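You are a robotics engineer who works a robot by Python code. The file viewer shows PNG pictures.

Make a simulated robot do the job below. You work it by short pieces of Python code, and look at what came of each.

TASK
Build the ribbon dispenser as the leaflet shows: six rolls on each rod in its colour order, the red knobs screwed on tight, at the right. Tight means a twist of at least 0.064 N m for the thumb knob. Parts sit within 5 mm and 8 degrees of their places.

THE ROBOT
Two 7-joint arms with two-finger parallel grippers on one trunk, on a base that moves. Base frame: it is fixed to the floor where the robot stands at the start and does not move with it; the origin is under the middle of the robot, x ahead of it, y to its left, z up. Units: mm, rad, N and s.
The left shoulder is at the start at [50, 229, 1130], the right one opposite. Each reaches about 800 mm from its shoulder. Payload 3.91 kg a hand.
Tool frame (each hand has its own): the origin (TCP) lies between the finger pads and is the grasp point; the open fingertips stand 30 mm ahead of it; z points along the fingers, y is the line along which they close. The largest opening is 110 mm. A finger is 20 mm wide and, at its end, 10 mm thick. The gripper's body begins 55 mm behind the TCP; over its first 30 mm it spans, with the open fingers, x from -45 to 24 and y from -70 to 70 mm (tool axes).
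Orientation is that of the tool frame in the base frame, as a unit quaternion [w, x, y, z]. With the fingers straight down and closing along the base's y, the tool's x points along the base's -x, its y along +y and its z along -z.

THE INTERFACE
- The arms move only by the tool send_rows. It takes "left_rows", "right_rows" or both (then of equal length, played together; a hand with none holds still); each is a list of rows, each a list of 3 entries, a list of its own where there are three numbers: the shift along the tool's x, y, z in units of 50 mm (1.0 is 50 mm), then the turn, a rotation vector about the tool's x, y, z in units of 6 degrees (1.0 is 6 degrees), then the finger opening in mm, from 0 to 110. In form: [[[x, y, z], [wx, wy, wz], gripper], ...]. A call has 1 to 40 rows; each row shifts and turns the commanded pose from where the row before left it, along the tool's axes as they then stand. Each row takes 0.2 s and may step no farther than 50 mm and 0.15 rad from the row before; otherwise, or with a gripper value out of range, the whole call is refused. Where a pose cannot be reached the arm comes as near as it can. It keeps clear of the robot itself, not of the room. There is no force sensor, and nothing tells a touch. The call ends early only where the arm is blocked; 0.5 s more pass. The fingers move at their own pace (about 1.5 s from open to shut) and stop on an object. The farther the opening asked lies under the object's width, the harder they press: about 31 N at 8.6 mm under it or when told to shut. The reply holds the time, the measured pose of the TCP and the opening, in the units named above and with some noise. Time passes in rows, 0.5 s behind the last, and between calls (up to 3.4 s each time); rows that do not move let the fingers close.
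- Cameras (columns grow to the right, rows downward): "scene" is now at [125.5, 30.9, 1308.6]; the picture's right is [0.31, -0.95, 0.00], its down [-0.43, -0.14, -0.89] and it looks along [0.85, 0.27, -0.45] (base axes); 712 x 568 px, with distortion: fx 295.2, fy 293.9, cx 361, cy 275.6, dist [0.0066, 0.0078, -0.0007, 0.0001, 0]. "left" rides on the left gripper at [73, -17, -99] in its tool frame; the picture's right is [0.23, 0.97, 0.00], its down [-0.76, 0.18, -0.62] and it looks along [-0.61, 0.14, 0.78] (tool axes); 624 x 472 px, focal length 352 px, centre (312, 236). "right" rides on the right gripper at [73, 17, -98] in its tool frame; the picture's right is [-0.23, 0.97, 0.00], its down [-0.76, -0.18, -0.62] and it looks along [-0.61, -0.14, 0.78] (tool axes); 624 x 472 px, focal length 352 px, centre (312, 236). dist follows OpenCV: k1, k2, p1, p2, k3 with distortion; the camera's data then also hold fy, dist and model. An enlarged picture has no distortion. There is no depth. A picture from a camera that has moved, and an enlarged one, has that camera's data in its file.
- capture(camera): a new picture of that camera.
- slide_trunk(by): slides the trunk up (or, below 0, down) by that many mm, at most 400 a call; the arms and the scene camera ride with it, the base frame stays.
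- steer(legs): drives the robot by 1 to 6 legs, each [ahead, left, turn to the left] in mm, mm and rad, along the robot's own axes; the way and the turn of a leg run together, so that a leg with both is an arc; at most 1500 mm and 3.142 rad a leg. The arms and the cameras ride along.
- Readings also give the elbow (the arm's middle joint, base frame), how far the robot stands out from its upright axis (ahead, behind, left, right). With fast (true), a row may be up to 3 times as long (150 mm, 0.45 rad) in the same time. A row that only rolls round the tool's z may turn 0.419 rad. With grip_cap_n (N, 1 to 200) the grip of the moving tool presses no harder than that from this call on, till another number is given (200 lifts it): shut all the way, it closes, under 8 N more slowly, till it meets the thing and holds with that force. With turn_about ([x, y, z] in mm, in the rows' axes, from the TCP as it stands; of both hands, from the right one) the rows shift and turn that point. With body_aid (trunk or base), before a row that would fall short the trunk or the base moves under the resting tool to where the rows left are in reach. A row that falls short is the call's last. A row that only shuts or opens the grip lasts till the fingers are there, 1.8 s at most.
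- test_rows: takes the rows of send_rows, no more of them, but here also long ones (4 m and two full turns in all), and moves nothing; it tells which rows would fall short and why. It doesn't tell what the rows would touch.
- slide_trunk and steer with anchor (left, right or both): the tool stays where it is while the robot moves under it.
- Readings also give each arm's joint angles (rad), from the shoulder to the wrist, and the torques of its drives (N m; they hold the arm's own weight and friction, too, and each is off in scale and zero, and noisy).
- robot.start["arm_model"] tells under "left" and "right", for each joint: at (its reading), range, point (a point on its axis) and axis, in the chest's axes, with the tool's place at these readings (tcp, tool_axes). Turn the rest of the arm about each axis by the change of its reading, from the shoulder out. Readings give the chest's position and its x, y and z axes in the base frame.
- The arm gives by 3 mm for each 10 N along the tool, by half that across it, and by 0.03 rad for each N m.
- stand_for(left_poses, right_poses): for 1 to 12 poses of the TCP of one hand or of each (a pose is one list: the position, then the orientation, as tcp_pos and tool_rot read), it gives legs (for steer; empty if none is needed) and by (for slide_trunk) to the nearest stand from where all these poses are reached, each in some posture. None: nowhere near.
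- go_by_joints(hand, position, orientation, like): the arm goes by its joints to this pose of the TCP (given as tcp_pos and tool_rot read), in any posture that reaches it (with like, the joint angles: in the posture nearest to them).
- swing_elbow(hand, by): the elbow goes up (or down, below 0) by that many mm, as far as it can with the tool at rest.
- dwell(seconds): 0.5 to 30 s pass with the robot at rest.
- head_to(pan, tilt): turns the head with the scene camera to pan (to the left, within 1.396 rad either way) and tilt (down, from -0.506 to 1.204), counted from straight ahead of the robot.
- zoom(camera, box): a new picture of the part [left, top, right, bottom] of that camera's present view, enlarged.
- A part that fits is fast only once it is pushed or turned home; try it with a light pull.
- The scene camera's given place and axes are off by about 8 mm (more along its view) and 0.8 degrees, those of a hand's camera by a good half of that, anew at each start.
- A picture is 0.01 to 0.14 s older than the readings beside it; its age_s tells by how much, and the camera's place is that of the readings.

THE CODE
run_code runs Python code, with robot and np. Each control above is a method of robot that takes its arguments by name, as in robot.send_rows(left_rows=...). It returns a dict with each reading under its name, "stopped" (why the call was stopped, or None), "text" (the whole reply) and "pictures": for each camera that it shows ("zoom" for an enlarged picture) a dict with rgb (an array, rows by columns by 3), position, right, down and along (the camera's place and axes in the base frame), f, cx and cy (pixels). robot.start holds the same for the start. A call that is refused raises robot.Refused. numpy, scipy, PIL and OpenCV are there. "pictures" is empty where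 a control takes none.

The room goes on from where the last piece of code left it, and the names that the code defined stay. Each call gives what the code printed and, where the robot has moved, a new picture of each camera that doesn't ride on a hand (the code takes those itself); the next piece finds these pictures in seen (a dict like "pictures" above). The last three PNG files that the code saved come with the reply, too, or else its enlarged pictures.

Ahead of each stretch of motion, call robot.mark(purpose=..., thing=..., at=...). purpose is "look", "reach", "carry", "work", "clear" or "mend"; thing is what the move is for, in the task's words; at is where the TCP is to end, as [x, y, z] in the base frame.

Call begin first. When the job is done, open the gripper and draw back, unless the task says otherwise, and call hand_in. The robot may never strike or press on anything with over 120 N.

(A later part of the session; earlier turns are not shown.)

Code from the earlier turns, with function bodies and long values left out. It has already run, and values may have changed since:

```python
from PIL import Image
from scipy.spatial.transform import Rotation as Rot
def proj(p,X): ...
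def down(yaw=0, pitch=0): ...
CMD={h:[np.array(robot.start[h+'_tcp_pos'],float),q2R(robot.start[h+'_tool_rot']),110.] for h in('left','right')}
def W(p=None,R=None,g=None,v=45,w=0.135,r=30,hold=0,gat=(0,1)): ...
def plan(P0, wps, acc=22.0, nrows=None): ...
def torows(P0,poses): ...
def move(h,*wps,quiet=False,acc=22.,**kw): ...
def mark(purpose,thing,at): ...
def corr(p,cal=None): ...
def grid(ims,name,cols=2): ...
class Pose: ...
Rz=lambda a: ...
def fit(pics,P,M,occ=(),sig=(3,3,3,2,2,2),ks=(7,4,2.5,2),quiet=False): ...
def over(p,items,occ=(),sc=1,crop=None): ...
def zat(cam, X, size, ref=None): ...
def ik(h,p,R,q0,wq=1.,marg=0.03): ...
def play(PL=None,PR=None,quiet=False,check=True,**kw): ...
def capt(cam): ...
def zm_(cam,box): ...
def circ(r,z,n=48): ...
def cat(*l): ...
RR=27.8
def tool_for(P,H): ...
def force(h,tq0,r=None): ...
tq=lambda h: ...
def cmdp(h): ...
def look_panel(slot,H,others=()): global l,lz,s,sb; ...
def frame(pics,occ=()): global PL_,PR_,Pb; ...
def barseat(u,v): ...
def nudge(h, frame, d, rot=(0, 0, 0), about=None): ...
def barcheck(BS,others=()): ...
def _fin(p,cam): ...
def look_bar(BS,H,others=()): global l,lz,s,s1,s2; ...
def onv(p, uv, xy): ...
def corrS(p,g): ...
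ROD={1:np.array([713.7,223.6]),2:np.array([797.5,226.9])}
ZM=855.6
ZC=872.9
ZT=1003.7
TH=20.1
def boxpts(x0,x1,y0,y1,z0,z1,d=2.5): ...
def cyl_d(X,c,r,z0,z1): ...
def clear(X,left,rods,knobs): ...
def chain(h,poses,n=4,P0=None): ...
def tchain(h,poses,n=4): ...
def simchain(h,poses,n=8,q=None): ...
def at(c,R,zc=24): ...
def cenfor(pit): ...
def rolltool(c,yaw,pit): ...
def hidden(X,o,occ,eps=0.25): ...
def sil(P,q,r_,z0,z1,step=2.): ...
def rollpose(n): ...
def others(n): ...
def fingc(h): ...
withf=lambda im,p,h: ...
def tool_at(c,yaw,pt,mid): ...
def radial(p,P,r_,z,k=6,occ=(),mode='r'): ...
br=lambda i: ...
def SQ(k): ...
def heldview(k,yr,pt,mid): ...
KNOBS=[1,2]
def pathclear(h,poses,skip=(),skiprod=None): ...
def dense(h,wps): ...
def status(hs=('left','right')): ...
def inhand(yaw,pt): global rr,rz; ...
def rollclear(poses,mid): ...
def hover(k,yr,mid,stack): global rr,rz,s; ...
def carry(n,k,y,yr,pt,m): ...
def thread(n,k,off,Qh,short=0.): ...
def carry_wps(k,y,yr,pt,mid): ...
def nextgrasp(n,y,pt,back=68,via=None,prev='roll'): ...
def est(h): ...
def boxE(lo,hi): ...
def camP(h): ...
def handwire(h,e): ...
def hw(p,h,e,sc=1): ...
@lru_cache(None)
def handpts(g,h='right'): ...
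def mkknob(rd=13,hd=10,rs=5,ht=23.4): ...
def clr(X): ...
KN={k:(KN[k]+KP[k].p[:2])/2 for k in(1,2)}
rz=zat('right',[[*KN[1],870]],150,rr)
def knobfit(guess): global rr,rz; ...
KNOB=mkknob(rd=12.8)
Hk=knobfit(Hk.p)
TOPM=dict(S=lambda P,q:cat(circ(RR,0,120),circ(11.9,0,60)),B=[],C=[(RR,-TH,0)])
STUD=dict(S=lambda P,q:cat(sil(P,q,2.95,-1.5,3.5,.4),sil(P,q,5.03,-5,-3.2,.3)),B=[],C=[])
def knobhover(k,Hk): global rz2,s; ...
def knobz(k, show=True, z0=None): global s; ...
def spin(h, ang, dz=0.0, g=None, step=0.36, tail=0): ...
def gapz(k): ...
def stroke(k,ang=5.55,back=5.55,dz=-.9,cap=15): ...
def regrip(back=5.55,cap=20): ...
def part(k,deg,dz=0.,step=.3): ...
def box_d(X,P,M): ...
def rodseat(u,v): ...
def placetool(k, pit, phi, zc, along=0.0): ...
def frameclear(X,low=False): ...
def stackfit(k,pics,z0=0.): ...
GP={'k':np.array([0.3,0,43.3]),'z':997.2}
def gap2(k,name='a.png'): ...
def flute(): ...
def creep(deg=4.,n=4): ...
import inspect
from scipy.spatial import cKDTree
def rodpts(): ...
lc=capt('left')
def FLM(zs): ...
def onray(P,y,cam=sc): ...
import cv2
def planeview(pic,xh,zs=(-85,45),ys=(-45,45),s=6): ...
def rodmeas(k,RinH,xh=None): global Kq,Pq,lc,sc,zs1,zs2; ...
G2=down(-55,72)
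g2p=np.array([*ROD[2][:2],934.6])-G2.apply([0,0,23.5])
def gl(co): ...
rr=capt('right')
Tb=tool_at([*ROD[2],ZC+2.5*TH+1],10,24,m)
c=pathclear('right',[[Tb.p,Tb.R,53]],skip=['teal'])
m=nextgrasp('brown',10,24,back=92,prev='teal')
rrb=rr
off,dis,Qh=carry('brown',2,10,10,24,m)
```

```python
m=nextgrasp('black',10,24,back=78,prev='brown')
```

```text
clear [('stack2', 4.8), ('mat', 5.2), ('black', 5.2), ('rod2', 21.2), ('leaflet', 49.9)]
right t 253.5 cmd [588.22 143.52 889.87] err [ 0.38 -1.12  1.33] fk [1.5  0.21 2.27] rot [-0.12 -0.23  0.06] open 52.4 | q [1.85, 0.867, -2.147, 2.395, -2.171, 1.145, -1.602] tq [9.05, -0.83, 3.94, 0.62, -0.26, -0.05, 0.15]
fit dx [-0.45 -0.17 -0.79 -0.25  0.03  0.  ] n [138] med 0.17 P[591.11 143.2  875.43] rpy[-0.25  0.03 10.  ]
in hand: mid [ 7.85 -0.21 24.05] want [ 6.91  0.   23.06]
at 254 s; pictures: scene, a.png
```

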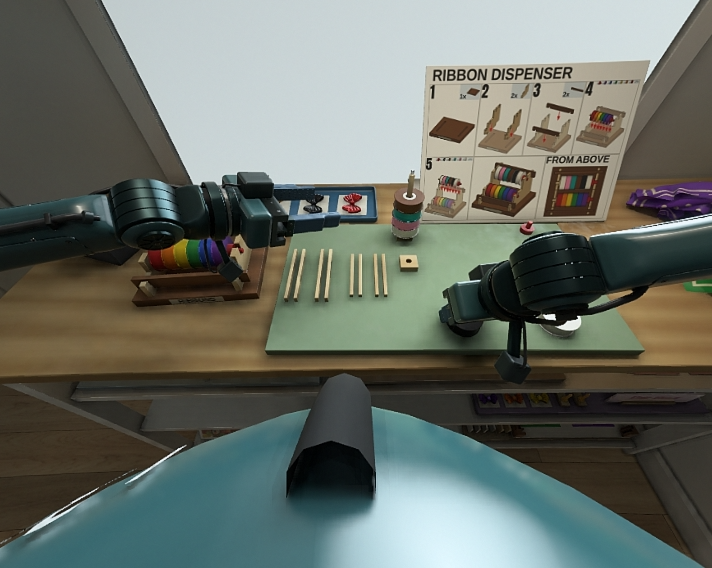

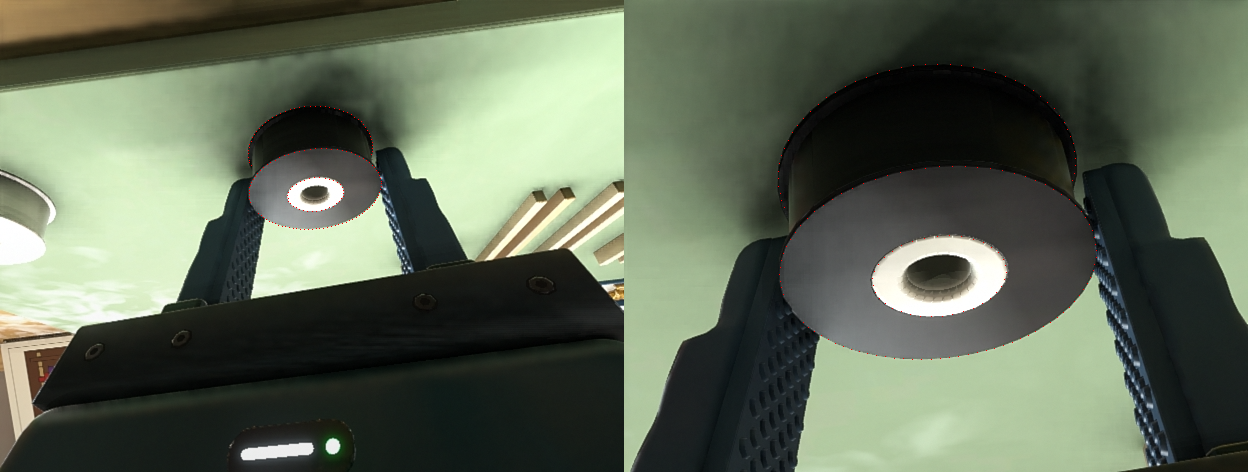

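```python
off,dis,Qh=carry('black',2,10,10,24,m)
if np.linalg.norm(off)<2.5 and dis<3: thread('black',2,off*.65,Qh)
```

```text
clear [('mat', 10.2), ('rod2', 17.4), ('stack2', 59.8), ('leaflet', 64.4), ('white2', 85.0)]
roll to rods 5.6
right t 255.9 cmd [ 794.88  226.74 1043.92] err [ 2.02 -1.74  2.28] fk [ 3.05 -0.26  4.44] rot [-0.04 -0.22  0.19] open 51.9 | q [1.96, 0.422, -1.864, 1.456, -1.532, 1.213, -2.248] tq [13.64, 0.11, 5.19, -1.45, -0.18, -0.35, 0.2]
roll P[ 799.04  226.12 1029.61] rpy[-0.11 -0.01 10.  ] mid [ 7.59 -0.3  24.55] | off hand [ 1.17 -0.95] scene [ 2.17 -1.36] | rod h [797.88 227.05] s [797.7  226.97]
right t 257.4 cmd [793.8  227.49 988.01] err [0.   0.21 2.79] fk [ 0.43 -0.23  2.2 ] rot [-0.06 -0.23  0.3 ] open 51.9 | q [1.897, 0.421, -1.934, 1.503, -1.606, 1.115, -2.176] tq [13.85, 0.18, 5.24, -2.06, -0.21, -0.28, 0.1]
F [ 2.67  0.45  0.75 -0.18  0.56  0.07]
at 257 s; pictures: scene, a.png
```

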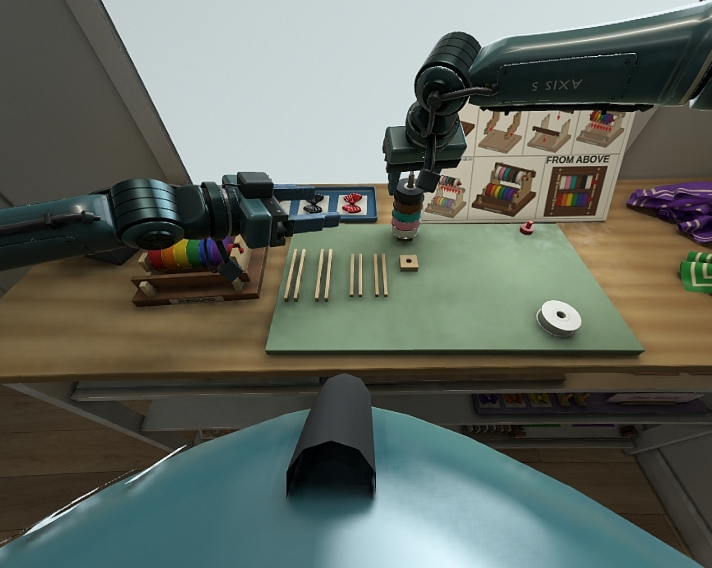

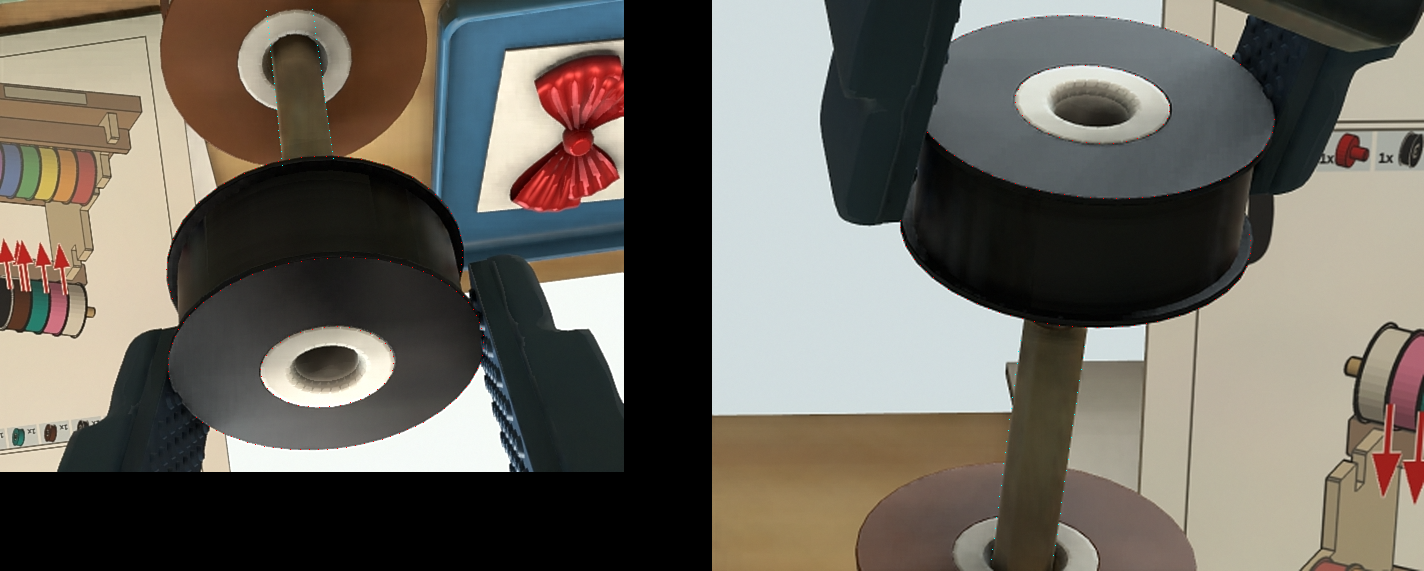

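```python
m=nextgrasp('white2',10,24,back=60,prev='black')
```

```text
clear [('stack2', 4.0), ('mat', 5.2), ('white2', 5.2), ('rod2', 26.6), ('leaflet', 52.5)]
right t 261.9 cmd [593.84  -3.97 889.87] err [ 0.96 -0.43  0.63] fk [ 1.7  -0.59  1.4 ] rot [-0.04 -0.22  0.19] open 52.9 | q [1.906, 1.485, -2.189, 2.344, -2.073, 1.049, -2.299] tq [5.36, -3.32, 4.16, 1.27, -0.14, -0.36, 0.15]
fit dx [-1.14 -0.06  0.16  0.05  0.12  0.  ] n [115] med 0.18 P[596.32  -3.91 876.04] rpy[ 0.05  0.12 10.  ]
in hand: mid [ 8.11 -0.04 22.89] want [ 6.91  0.   23.06]
at 262 s; pictures: scene, a.png
```

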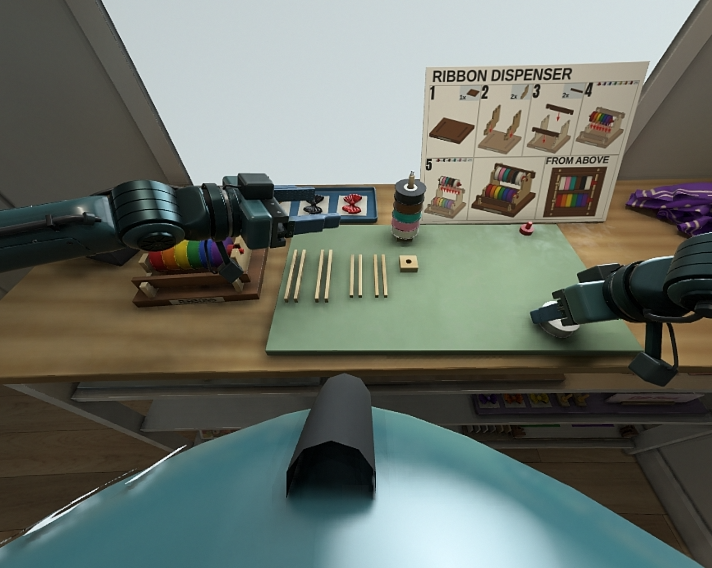

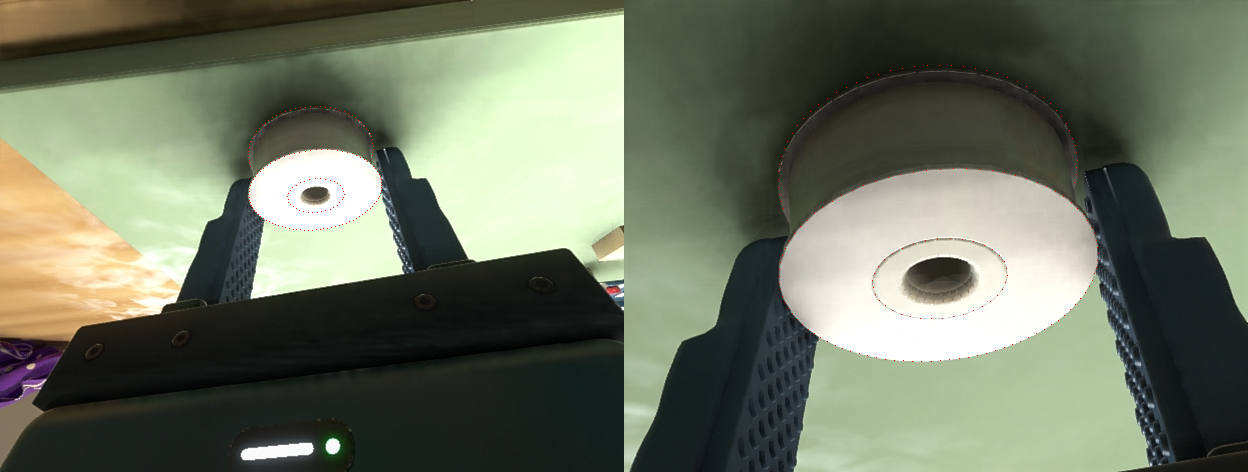

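```python
m=(m+np.array([7.3,0,24.2]))/2
off,dis,Qh=carry('white2',2,10,10,24,m)
if np.linalg.norm(off)<2.5 and dis<3: thread('white2',2,off*.65,Qh)
```

```text
clear [('mat', 10.2), ('rod2', 17.2), ('stack2', 39.1), ('leaflet', 61.7), ('hold1', 132.1)]
roll to rods 5.6
right t 264.6 cmd [ 794.95  226.75 1043.39] err [-0.95 -1.05  1.31] fk [-0.07 -0.56  2.12] rot [-0.04 -0.22  0.19] open 52.0 | q [1.939, 0.433, -1.829, 1.468, -1.559, 1.239, -2.241] tq [13.93, 0.2, 5.44, -1.88, -0.2, -0.3, 0.11]
roll P[ 797.22  226.51 1029.43] rpy[-0.32 -0.94 10.  ] mid [ 7.45 -0.23 23.69] | off hand [-0.11 -0.41] scene [-1.95 -0.75] | rod h [797.5 226.9] s [797.63 226.99]
right t 265.8 cmd [ 795.62  227.13 1007.76] err [ 0.48 -1.53  1.84] fk [ 1.11 -0.03  2.21] rot [-0.06 -0.23  0.3 ] open 52.0 | q [1.883, 0.433, -1.857, 1.485, -1.614, 1.183, -2.206] tq [13.71, 0.09, 5.49, -1.53, -0.18, -0.34, 0.15]
F [-1.33  0.01 -0.4   0.06 -0.27 -0.04]
at 266 s; pictures: scene, a.png
```

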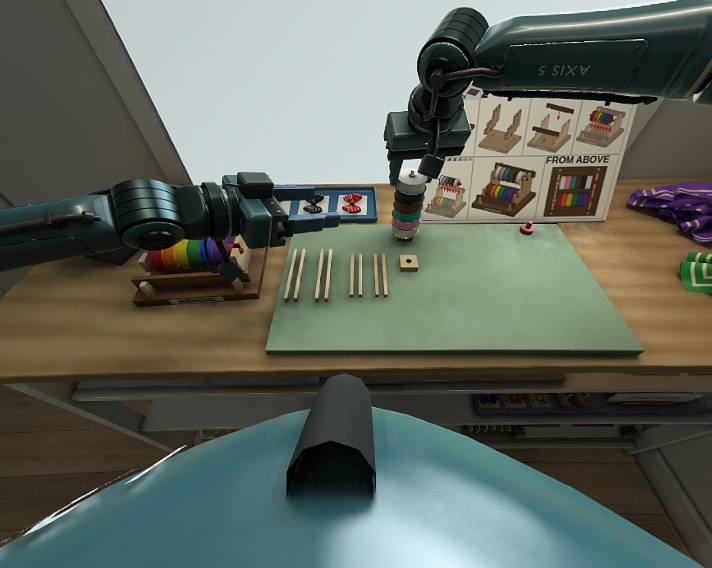

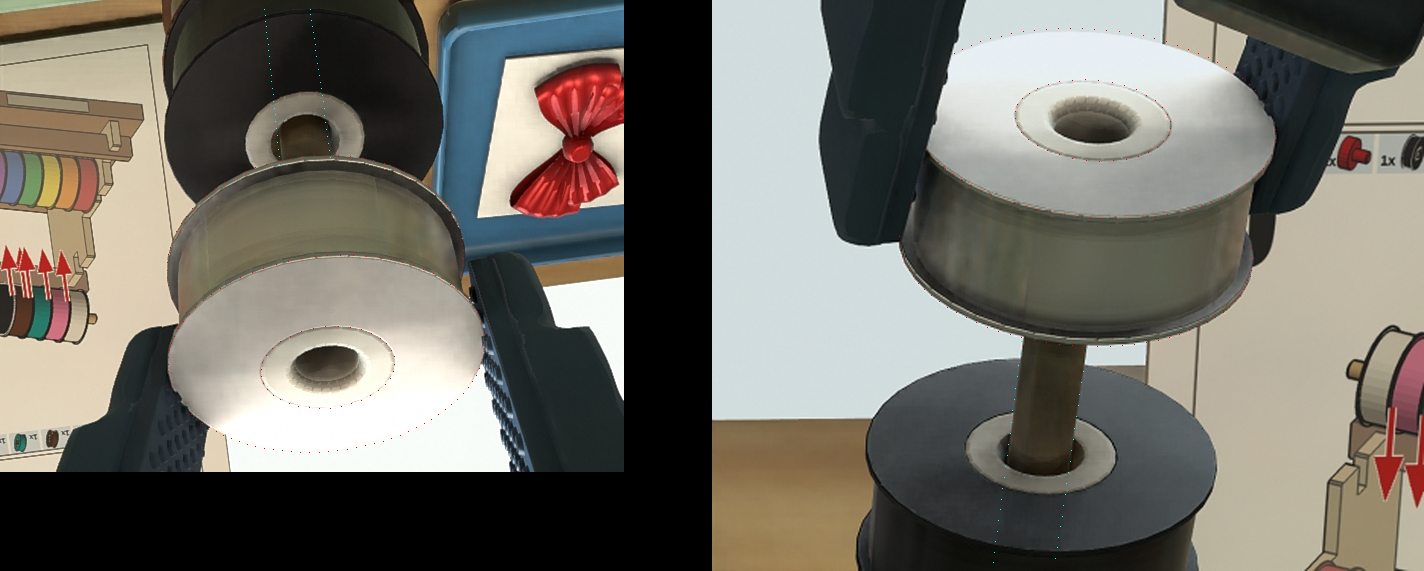

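```python
sc=capt('scene');zk=zat('scene',[[*KN[2][:2],866]],40,sc)
Kk=fit([zk],Pose([*KN[2][:2],ZM],Rz(0)),KNOB,sig=(3,3,.01,.01,.01,.01),ks=(14,10,6,4))
zL=zm_('scene',[440,55,660,230]);zL['occ']=[]
def samp(pic,X):
    g=cv2.cvtColor(np.asarray(pic['rgb']).astype(np.uint8),cv2.COLOR_RGB2GRAY).astype(np.float32)
    uv=proj(corr(pic),X.reshape(-1,3)).reshape(*X.shape[:2],2).astype(np.float32)
    return cv2.remap(g,uv[...,0],uv[...,1],cv2.INTER_LINEAR,borderValue=np.nan)
def lplane(x,ys=(-190,190),zs=(850,1110),st=1.):
    Z,Y=np.meshgrid(np.arange(zs[1],zs[0],-st),np.arange(ys[1],ys[0],-st),indexing='ij')
    return np.dstack([x[0]+(Z-837)*x[1]+Y*x[2],Y,Z])
X=lplane([862,.1,0])
a=samp(zL,X);b=samp(rrb,X)
st0=robot.start['pictures']['scene'];print(st0['position'])
try: c=samp(_fin(dict(st0),'scene'),X)
except Exception as ex: print(ex);c=a
f=lambda a:Image.fromarray(np.nan_to_num(a).astype(np.uint8)).resize((700,480)).convert('RGB')
grid([f(a),f(b),f(c),over(zk,[(Kk,KNOB)])],'a.png');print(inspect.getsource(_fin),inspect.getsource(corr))
```

```text
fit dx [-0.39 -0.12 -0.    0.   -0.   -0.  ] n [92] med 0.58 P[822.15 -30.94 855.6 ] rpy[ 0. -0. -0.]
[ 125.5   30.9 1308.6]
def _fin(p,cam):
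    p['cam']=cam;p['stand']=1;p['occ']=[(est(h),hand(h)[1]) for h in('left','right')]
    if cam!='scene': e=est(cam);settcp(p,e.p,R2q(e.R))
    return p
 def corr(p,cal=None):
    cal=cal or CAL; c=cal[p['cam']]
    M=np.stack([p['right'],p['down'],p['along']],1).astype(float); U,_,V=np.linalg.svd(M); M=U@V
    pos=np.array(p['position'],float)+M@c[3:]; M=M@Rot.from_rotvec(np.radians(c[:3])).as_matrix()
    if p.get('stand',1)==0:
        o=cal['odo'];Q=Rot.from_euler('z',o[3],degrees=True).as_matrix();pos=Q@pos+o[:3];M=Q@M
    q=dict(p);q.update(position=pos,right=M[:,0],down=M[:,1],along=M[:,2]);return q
at 266 s; pictures: a.png
```

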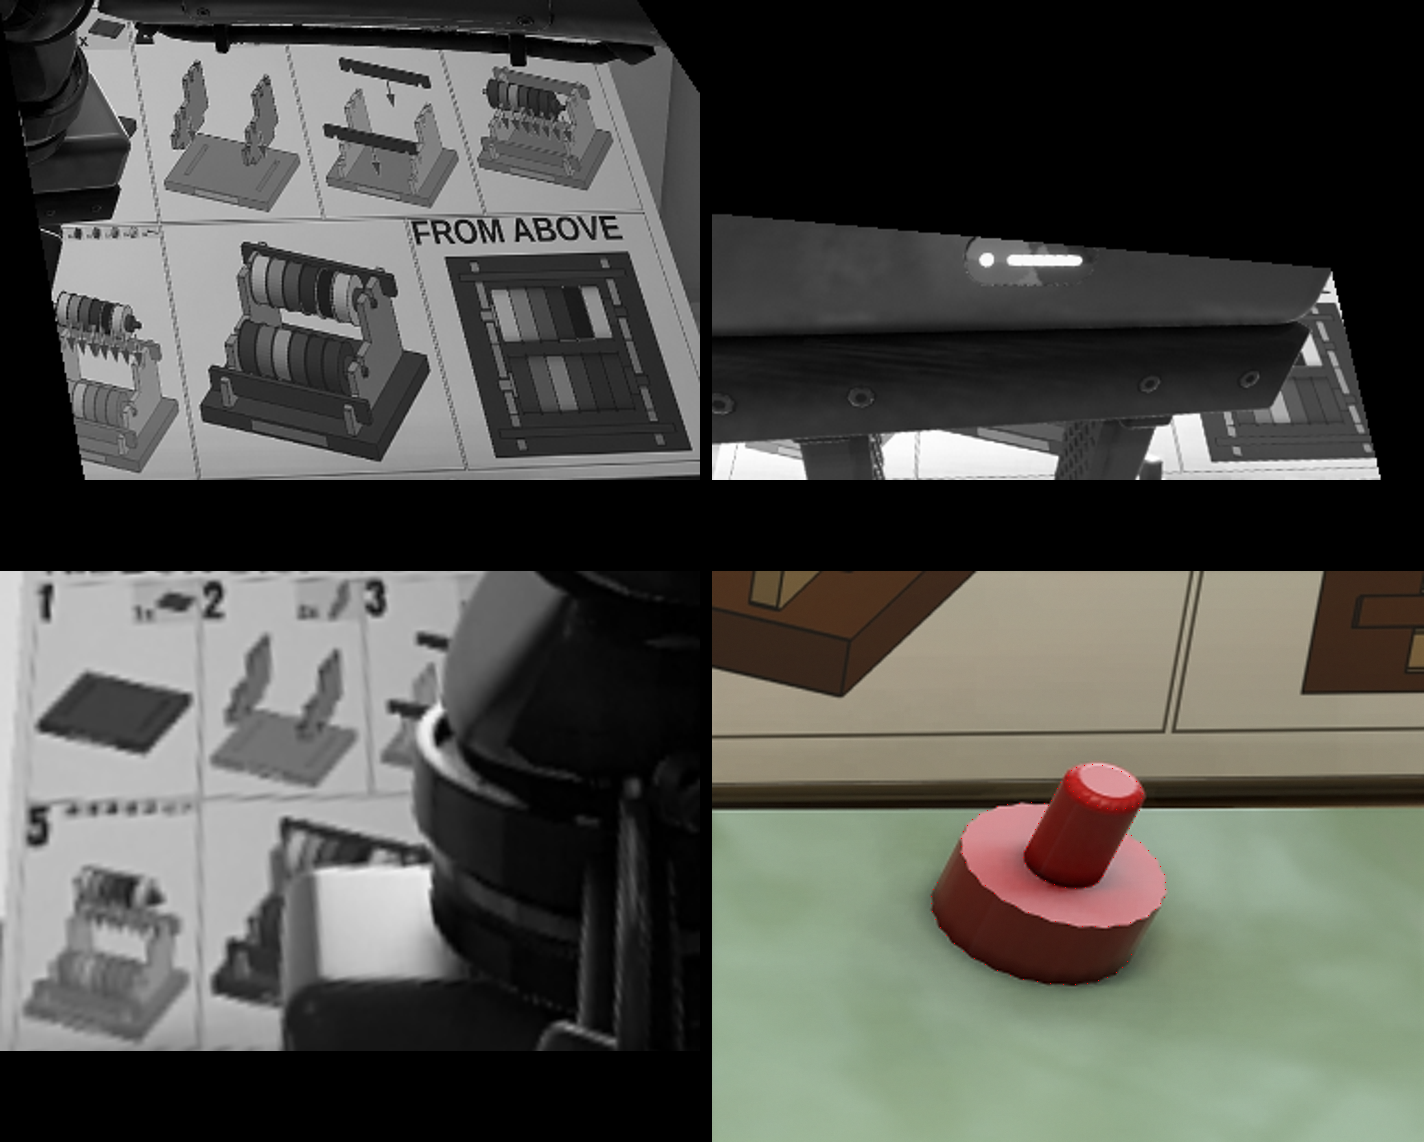

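```python
rr=capt('right')
best=[]
for x0 in np.arange(850,900,3.):
  for sl in np.arange(.2,.75,.05):
    for sy in(-.06,-.03,0,.03,.06):
        X=lplane([x0,sl,sy],ys=(-230,-115),zs=(845,930),st=1.5);a=samp(zL,X);b=samp(rrb,X)
        uv=proj(corr(rrb),X.reshape(-1,3)).reshape(*X.shape[:2],2);k=np.isfinite(a+b)&(uv[...,1]<400-(uv[...,0]-20)*1.5)
        if k.sum()>800: best.append((np.corrcoef(a[k],b[k])[0,1],x0,sl,sy,k.sum()))
best.sort(reverse=True);print(np.round(best[:8],2))
x=best[0][1:4];X=lplane(x,ys=(-250,210),zs=(830,1100))
grid([f(samp(zL,X)),f(samp(rrb,X)),f(samp(rr,X))],'a.png')
```

```text
[[   0.97  856.      0.65   -0.06 1688.  ]
 [   0.97  862.      0.7     0.   1599.  ]
 [   0.97  853.      0.65   -0.06 1673.  ]
 [   0.97  853.      0.7    -0.06 1672.  ]
 [   0.96  856.      0.7    -0.03 1632.  ]
 [   0.96  859.      0.7    -0.03 1644.  ]
 [   0.96  868.      0.65    0.03 1589.  ]
 [   0.96  862.      0.65    0.   1603.  ]]
at 266 s; pictures: a.png
```

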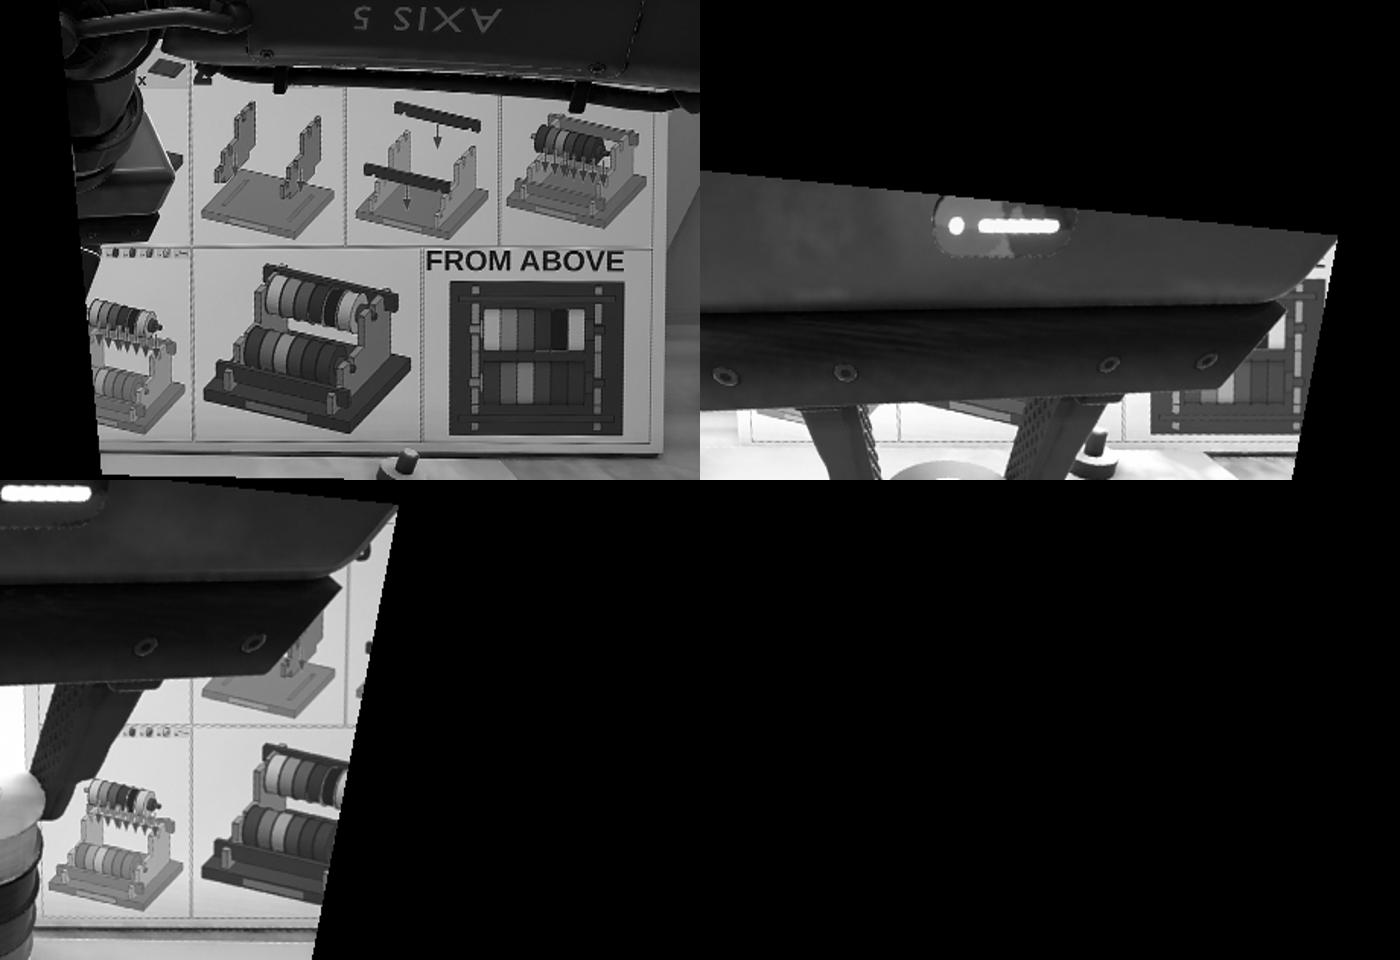

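```python
for zc in(23,25):
  for phi in(35,42,48,55,62):
    T=placetool(2,72,phi,zc,along=-1.3)
    o=[]
    for g in(51,61):
        c=frameclear(T(handpts(g,'left')),low=True);o.append({k:round(float(v),1) for k,v in c.items() if v<25})
    print(zc,phi,o)
T2=placetool(2,72,48,23.5,along=-1.3)
print(tchain('left',[Pose(g2p,G2),Pose(g2p+[0,0,45],G2),Pose([720,440,1060],T2.R),Pose(T2.p+[0,0,80],T2.R),T2],n=4))
```

```text
23 35 [{'rear': -0.5, 'low': 15.1}, {'rear': -2.2, 'low': 10.5}]
23 42 [{'rear': 1.4, 'low': 12.0}, {'rear': 1.4, 'low': 7.0}]
23 48 [{'rear': 5.0, 'low': 10.0}, {'rear': 5.0, 'low': 5.0}]
23 55 [{'rear': 9.1, 'low': 7.2}, {'rear': 9.1, 'low': 2.2}]
23 62 [{'rear': 12.9, 'low': 3.3}, {'rear': 12.9, 'low': -1.7}]
25 35 [{'rear': 0.6, 'low': 15.8}, {'rear': -0.7, 'low': 11.3}]
25 42 [{'rear': 3.2, 'low': 12.3}, {'rear': 3.2, 'low': 7.4}]
25 48 [{'rear': 6.9, 'low': 10.0}, {'rear': 6.9, 'low': 5.0}]
25 55 [{'rear': 11.0, 'low': 7.2}, {'rear': 11.0, 'low': 2.2}]
25 62 [{'rear': 14.8, 'low': 3.3}, {'rear': 14.8, 'low': -1.7}]
every row is in reach
at 266 s; pictures: scene
```

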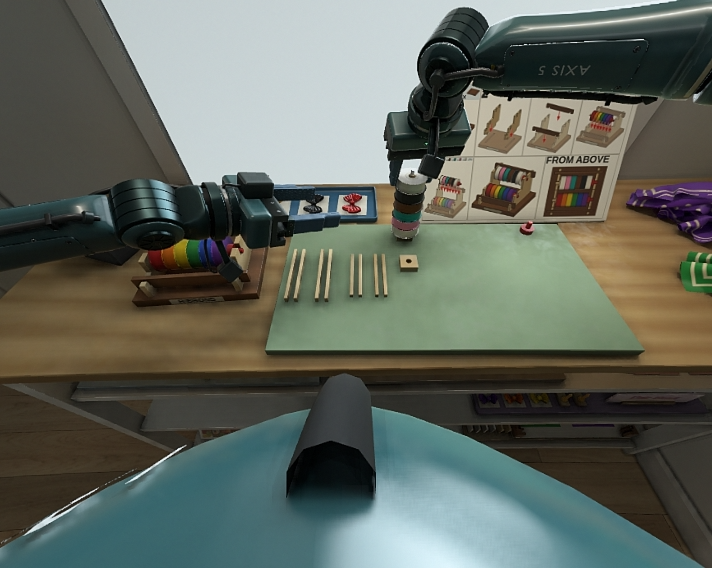

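```python
src=inspect.getsource(pathclear).replace("(862+(X[m,2]-837)*.1-X[m,0])","(854+(X[m,2]-837)*.6-X[m,0])*.85").replace("*.85.min()","*.85").replace("(854+(X[m,2]-837)*.6-X[m,0])*.85","((854+(X[m,2]-837)*.6-X[m,0])*.85).min()");exec(src)
KN[2]=np.array([822.2,-30.9])
p,R,g0=CMD['right'];zt=R.apply([0,0,1]);Rk=down(15,0);pk=np.array([*KN[2],ZM+33.5-2])
CMD['right'][2]=66
wr=[W(p-zt*48,v=35,r=25),W(pk+[-4,10,85],Rk,42,r=45),W(pk,v=20,hold=1)]
PR1=plan(CMD['right'],wr);pathclear('right',dense('right',wr));CMD['right'][2]=g0
g2p=np.array([*ROD[2][:2],933.3])-G2.apply([0,0,24.3])
wl=[W(g2p-G2.apply([0,0,60]),r=30),W(g2p,v=20,hold=1)]
PL1=plan(CMD['left'],wl);pathclear('left',dense('left',wl));print(len(PR1),len(PL1))
PL1=[list(CMD['left'])]*(len(PR1)-len(PL1))+PL1
print(min(cKDTree(b[0]+b[1].apply(handpts(round(b[2])))).query(a[0]+a[1].apply(handpts(70,'left')))[0].min() for a,b in zip(PL1,PR1)))
mark('clear','white roll',p-zt*48);move('right',W(g=66,hold=1),quiet=True)
mark('reach','red knob',pk);play(PL=PL1,PR=PR1)
Hk=knobfit([0,0,33.5])
lc=capt('left');so,SM=stackfit(2,[lc]);print('stack in left tool',est('left').inv()(so[0].p))
grid([over(rz,[(est('right')*Hk,KNOB)]),over(lc,[(so[0],SM)])],'a.png')
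```

```text
clear [('stack2', 4.6), ('mat', 4.8), ('kn2', 5.3), ('rod2', 8.0), ('leaflet', 24.0)]
clear [('stack2', 7.2), ('mat', 23.4), ('rod2', 30.0), ('hold2', 55.3), ('hold1', 61.0)]
12 7
107.30851015592833
right hand would fall short: row 8, 9, 11 (row 8: joint 7 at its end (1 is at the shoulder); short by 14.0 mm and 0.017 rad; another posture of the arm reaches the last pose; with body_aid the robot looks for a place from which the rows are in reach)
Traceback (most recent call last):
  File "code136", line 13, in <module>
    mark('reach','red knob',pk);play(PL=PL1,PR=PR1)
                                ~~~~^^^^^^^^^^^^^^^
  File "code23", line 9, in play
    if 'every row is in reach' not in t or 'short' in t: print(t); raise RuntimeError('not in reach, nothing moved')
                                                                   ^^^^^^^^^^^^^^^^^^^^^^^^^^^^^^^^^^^^^^^^^^^^^^^^^
RuntimeError: not in reach, nothing moved
at 266 s; pictures: scene
```

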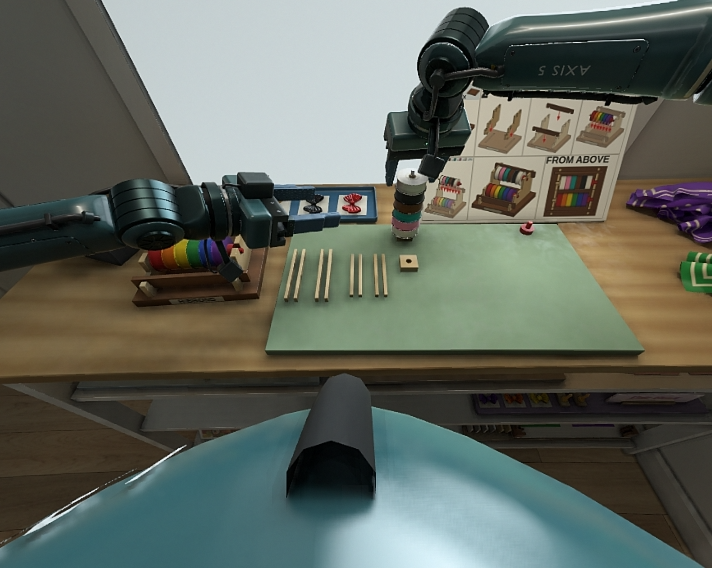

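```python
for yw in(5,0,-5,-15):
    Rk=down(yw,0);wr=[W(p-zt*50,v=35,r=22),W(pk+[-4,10,85],Rk,42,r=45),W(pk,v=20,hold=1)]
    PR1=plan(CMD['right'],wr);print(yw,len(PR1),robot.test_rows(right_rows=torows(CMD['right'],PR1))['text'][:120])
```

```text
5 12 every row is in reach
0 12 every row is in reach
-5 12 every row is in reach
-15 12 every row is in reach
at 266 s; pictures: scene
```

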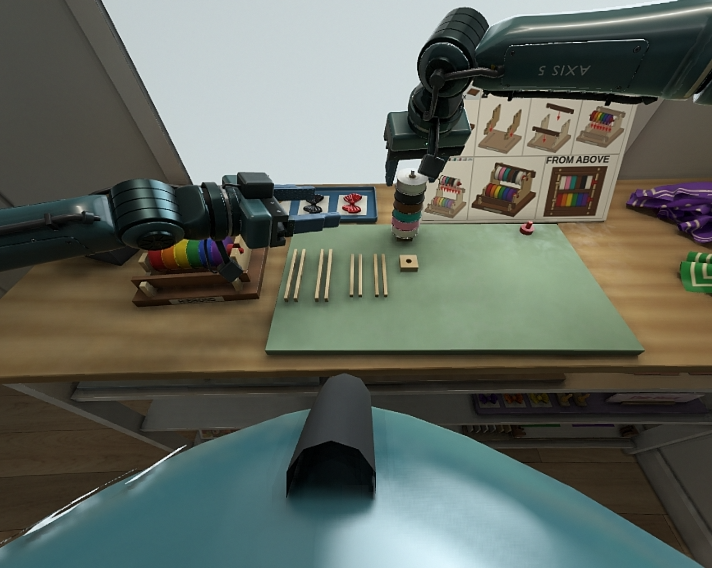

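```python
Rk=down(-2,0);wr=[W(p-zt*52,v=35,r=22),W(pk+[-4,10,85],Rk,42,r=45),W(pk,v=20,hold=1)]
PR1=plan(CMD['right'],wr);c=pathclear('right',dense('right',wr));assert min(c.values())>3
mark('reach','red knob',pk);play(PL=PL1,PR=PR1)
Hk=knobfit([0,0,33.5])
lc=capt('left');so,SM=stackfit(2,[lc]);print('stack in left tool',est('left').inv()(so[0].p))
grid([over(rz,[(est('right')*Hk,KNOB)]),over(lc,[(so[0],SM)])],'a.png')
```

```text
clear [('stack2', 4.6), ('mat', 4.8), ('kn2', 5.6), ('rod2', 11.9), ('leaflet', 29.7)]
left t 269.2 cmd [784.24 245.83 940.81] err [-1.74  0.47  0.49] fk [-1.32  0.99 -0.27] rot [-0.   -0.29 -0.11] open 70.1 | q [1.211, 0.429, -1.491, 1.541, 0.784, -0.258, 0.48] tq [13.31, -0.31, 6.59, 2.26, -0.15, 0.87, -0.11]
right t 269.2 cmd [822.2 -30.9 887.1] err [ 0.  -0.2  1.5] fk [0.81 1.26 1.62] rot [-0.   -0.11  0.17] open 42.6 | q [1.621, 0.637, -1.902, 0.901, -1.346, 1.361, -2.847] tq [14.9, -0.09, 4.06, -0.8, 0.14, -0.16, 0.22]
fit dx [-0.81  0.45  0.68 -0.08  1.34 -0.  ] n [91] med 0.77 P[823.07 -31.47 855.03] rpy[ -0.08   1.45 178.17]
knob in tool [-0.81 -0.45 32.82] axis [  1.34  -0.08 -57.28]
stack in left tool [-3.84  1.6  27.18]
at 269 s; pictures: scene, a.png
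```

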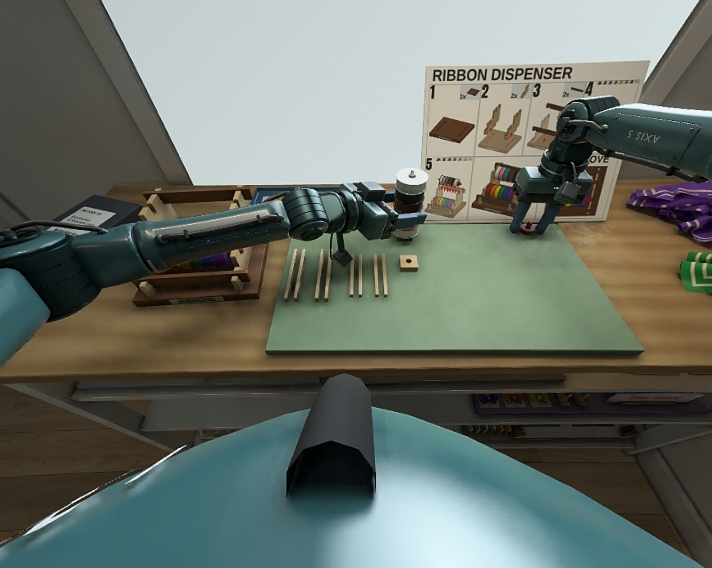

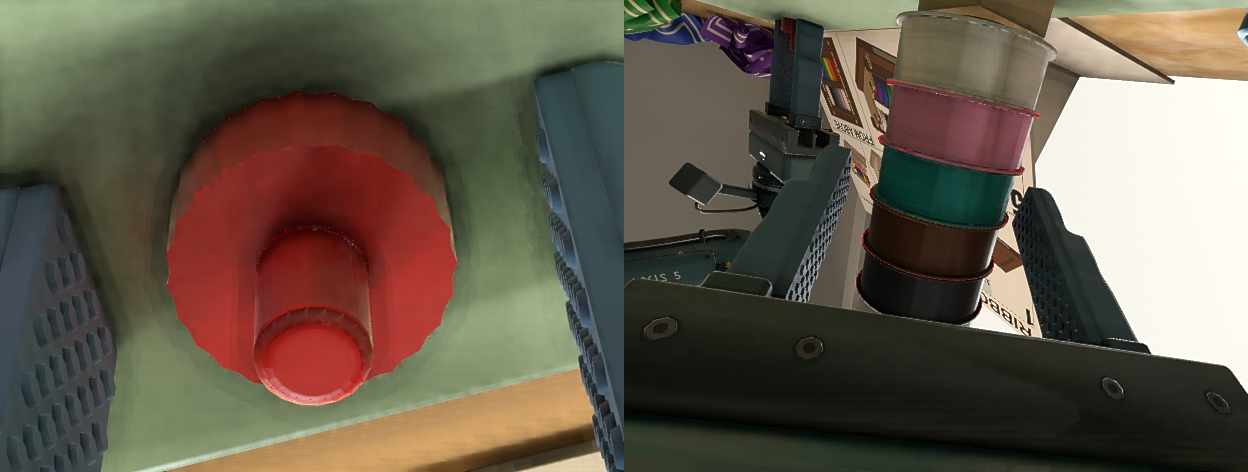

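```python
pl2=g2p+G2.apply([-1,1,1.6]);pr2=pk+Rk.apply([-.6,-.3,0])
mark('reach','red knob',pr2)
play(PL=[[pl2,G2,70],[pl2,G2,0],[pl2,G2,0]],PR=[[pr2,Rk,42],[pr2,Rk,10],[pr2,Rk,10]])
tL0=tq('left')
Hk=knobfit([0,0,33])
sc=capt('scene');s1=zat('scene',[[*ROD[2],1000]],48,sc);s1['occ']=[]
T0_=fit([s1],Pose([*ROD[2],992.8],Rz(0)),TOPM,sig=(3,3,.01,.01,.01,.01),ks=(16,10,5,3))
St0=fit([s1],Pose([*ROD[2],ZC+125],Rz(0)),STUD,sig=(2,2,.01,.01,.01,.01),ks=(12,8,4))
grid([over(rz,[(est('right')*Hk,KNOB)]),over(s1,[(T0_,TOPM),(St0,STUD)])],'a.png')
```

```text
left t 270.7 cmd [786.11 244.91 941.27] err [-2.11 -0.01 -0.47] fk [-0.8   0.61 -0.52] rot [ 0.12 -0.25 -0.08] open 51.0 | q [1.218, 0.422, -1.497, 1.529, 0.794, -0.253, 0.476] tq [13.77, -0.45, 6.31, 2.19, -0.04, 1.0, -0.1]
right t 270.7 cmd [822.79 -31.22 887.1 ] err [ 1.01 -0.48  1.2 ] fk [1.11 0.48 1.4 ] rot [ 0.    0.   -0.29] open 25.1 | q [1.62, 0.635, -1.902, 0.894, -1.346, 1.361, -2.843] tq [14.82, -0.81, 3.89, -1.34, 0.1, 0.0, 0.14]
fit dx [ 0.53  0.38  0.9   0.58 -1.02 -0.  ] n [87] med 0.9 P[822.75 -31.82 855.6 ] rpy[  0.58  -1.02 177.7 ]
knob in tool [ 0.53 -0.38 32.1 ] axis [ -1.02   0.58 -57.29]
fit dx [ 1.38 -0.98  0.   -0.   -0.   -0.  ] n [117] med 0.45 P[798.88 225.92 992.8 ] rpy[-0. -0. -0.]
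fit dx [ 0.33 -0.29 -0.    0.   -0.    0.  ] n [21] med 0.75 P[797.83 226.61 997.9 ] rpy[ 0. -0.  0.]
at 271 s; pictures: scene, a.png
```

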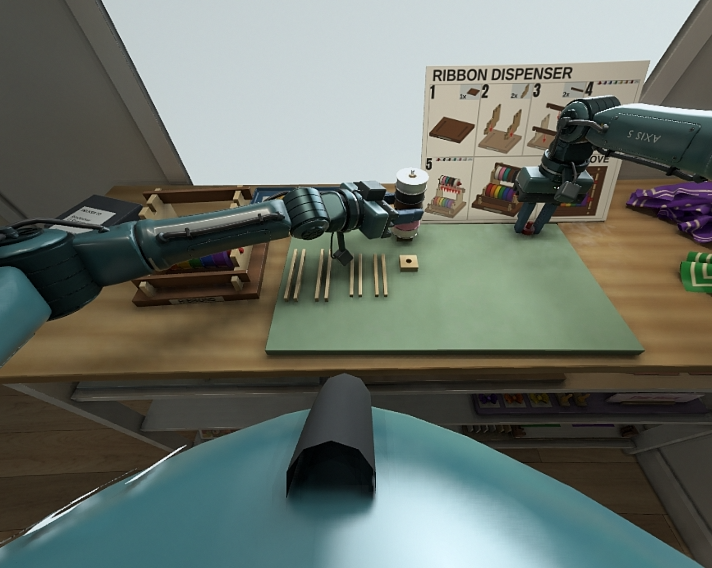

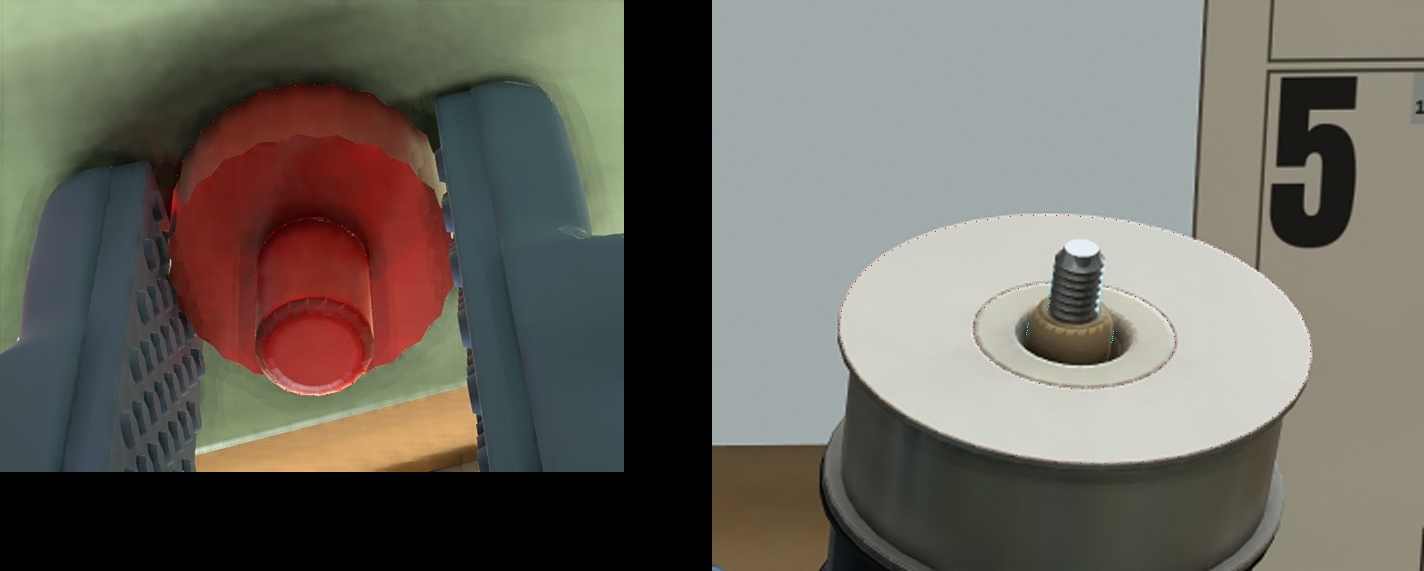

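```python
GP['k']=np.array([0.2,-.35,32.4])
qn_,er=ik('right',np.array([*ROD[2],1038.]),down(35,0),np.array([1.95,.43,-1.85,1.3,-1.3,1.4,-2.7]));print(qn_,er)
yk=36;Rh=down(yk,0);ph=np.array([797.8,226.7,ZT+4.5-1.5])-Rh.apply(GP['k'])
p0=CMD['right'][0];d=(p0-ph)*[1,1,0];d/=np.linalg.norm(d)
wr=[W(p0+[0,0,50],v=30,r=28),W(ph+d*70+[0,0,16],down(yk-6,0),r=35),W(ph+[0,0,16],Rh,r=13),W(ph,v=10,hold=1)]
PR1=plan(CMD['right'],wr);KNOBS[:]=[];dd=dense('right',wr);pathclear('right',dd[3:])
print('knob to stack',min(cyl_d(a[0]+a[1].apply(circ(13,32.4,16)[0]),ROD[2],RR,ZC,993.5) for a in dd),min(cyl_d(a[0]+a[1].apply(circ(13,32.4,16)[0]),ROD[2],4,ZC,ZT) for a in dd))
cs=np.array([*ROD[2],934.]);Id=Pose([0,0,0],Rz(0))
pp,Rp=nudge('left',Id,[0,0,-12],(1.1,1.45,0),about=cs);PL1=plan(CMD['left'],[W(pp,Rp,v=3,hold=1)]);print(len(PL1),len(PR1))
PL1=[list(CMD['left'])]*max(0,len(PR1)-len(PL1)-2)+PL1
mark('carry','red knob',ph);play(PL=PL1,PR=PR1);print('F left',force('left',tL0))
Hk=Pose(GP['k'],Rot.from_euler('x',180,degrees=True));Ks,St,Ts_=knobhover(2,Hk)
```

```text
[ 1.7   0.22 -1.47  0.96 -1.54  1.75 -2.97] 0.3677385022862602
clear [('rod2', 6.0), ('mat', 9.2), ('stack2', 16.2), ('leaflet', 31.8), ('hold2', 140.7)]
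knob to stack 13.815384615384687 9.398093348915683
4 11
left t 274.0 cmd [786.31 244.76 929.9 ] err [ 0.09 -0.06 10.7 ] fk [-0.18 -0.15  9.27] rot [-1.31 -1.32 -0.44] open 51.0 | q [1.246, 0.419, -1.531, 1.513, 0.84, -0.23, 0.468] tq [6.3, 0.71, -0.08, -0.06, 0.31, -1.81, -0.12]
right t 274.0 cmd [ 797.76  227.1  1039.1 ] err [ 0.84 -0.6   4.1 ] fk [ 0.16 -1.2   3.02] rot [-0.04 -0.25 -0.47] open 25.1 | q [1.806, 0.209, -1.669, 0.934, -1.36, 1.669, -3.007] tq [16.0, -0.48, 4.21, -1.38, 0.11, 0.01, 0.15]
F left [  2.04  -1.17 -12.72   0.74   0.58  -0.14]
scene: knob [ 799.58  225.45 1008.76] roll [798.66 225.66 993.5 ] stud [797.55 226.45 997.9 ] 
hand: knob [ 798.36  226.38 1008.75] roll [800.26 225.86 992.8 ]
knob-stud scene [ 2.03 -1.  ] hand [-0.79 -0.27]
at 274 s; pictures: scene, a.png
```

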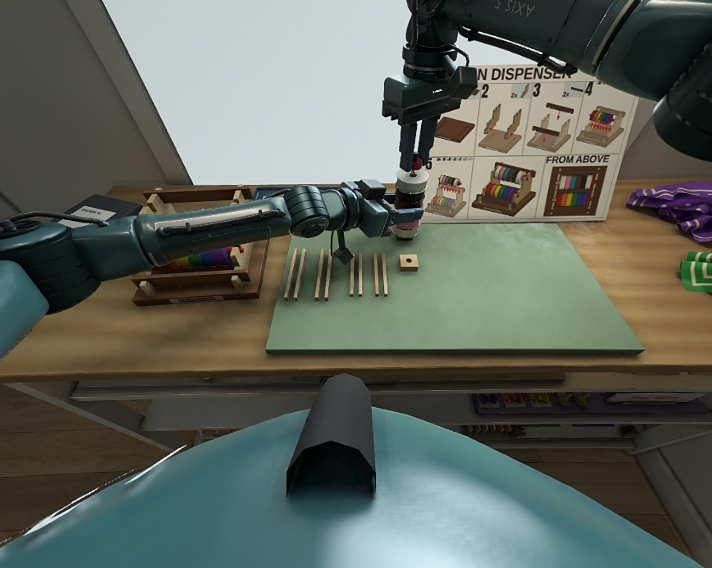

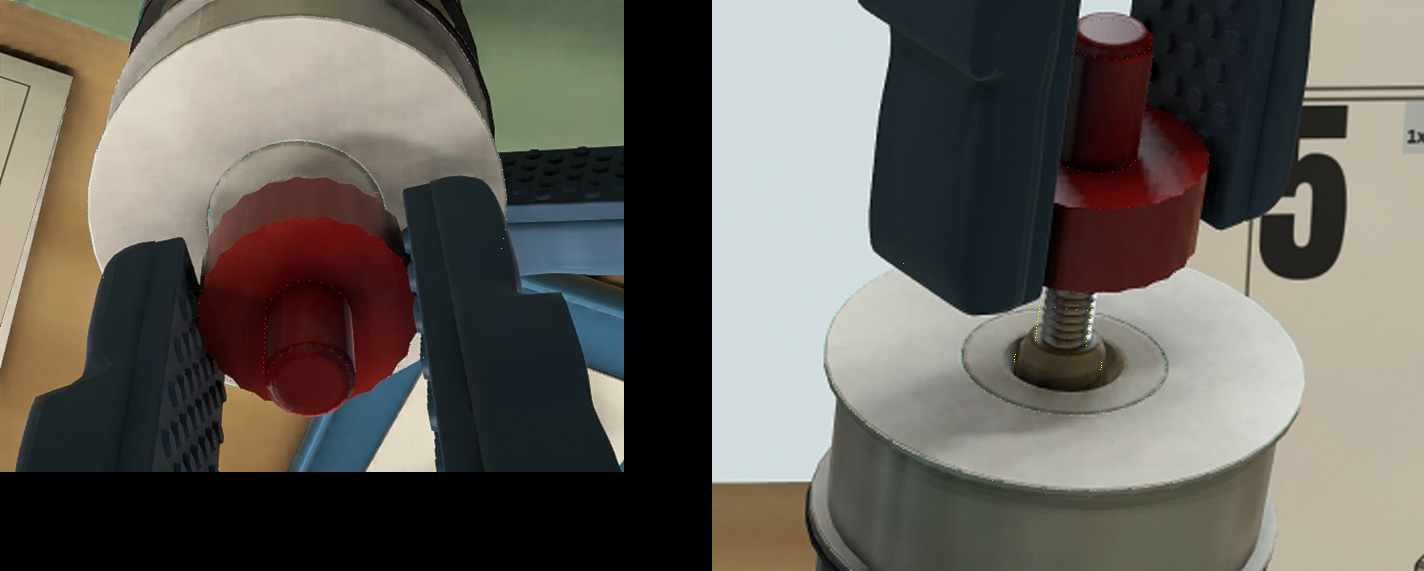

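```python
GP['z']=1009.3
x=gap2(2,None)
# stud against the top roll in the earlier free picture: tip face and shoulder
TIP=dict(S=lambda P,q:cat(circ(2.15,0,40)),B=[],C=[])
for z in(1003.2,1003.7,1004.2):
    Tp=fit([s1],Pose([797.7,226.7,z],Rz(0)),TIP,sig=(2,2,.01,.01,.01,.01),ks=(10,6,4),quiet=True);print(z,Tp.p,'roll',T0_.p)
# the knob straight against the rod's outline in both cameras
def ray(pic,X): o=corr(pic)['position'];d=X-o;return o,d/np.linalg.norm(d)
over(s1,[(Tp,TIP),(St0,STUD)],sc=2).crop((560,400,960,800)).resize((800,800)).save('a.png')
```

```text
knob-roll [-2.63  0.32 17.11] resid [ 0.09 -0.04 -0.07  0.07] sd [0.16 0.07 0.16]
1003.2 [ 796.47  226.69 1003.2 ] roll [798.88 225.92 992.8 ]
1003.7 [ 799.21  226.24 1003.7 ] roll [798.88 225.92 992.8 ]
1004.2 [ 798.31  226.35 1004.2 ] roll [798.88 225.92 992.8 ]
at 274 s; pictures: a.png
```

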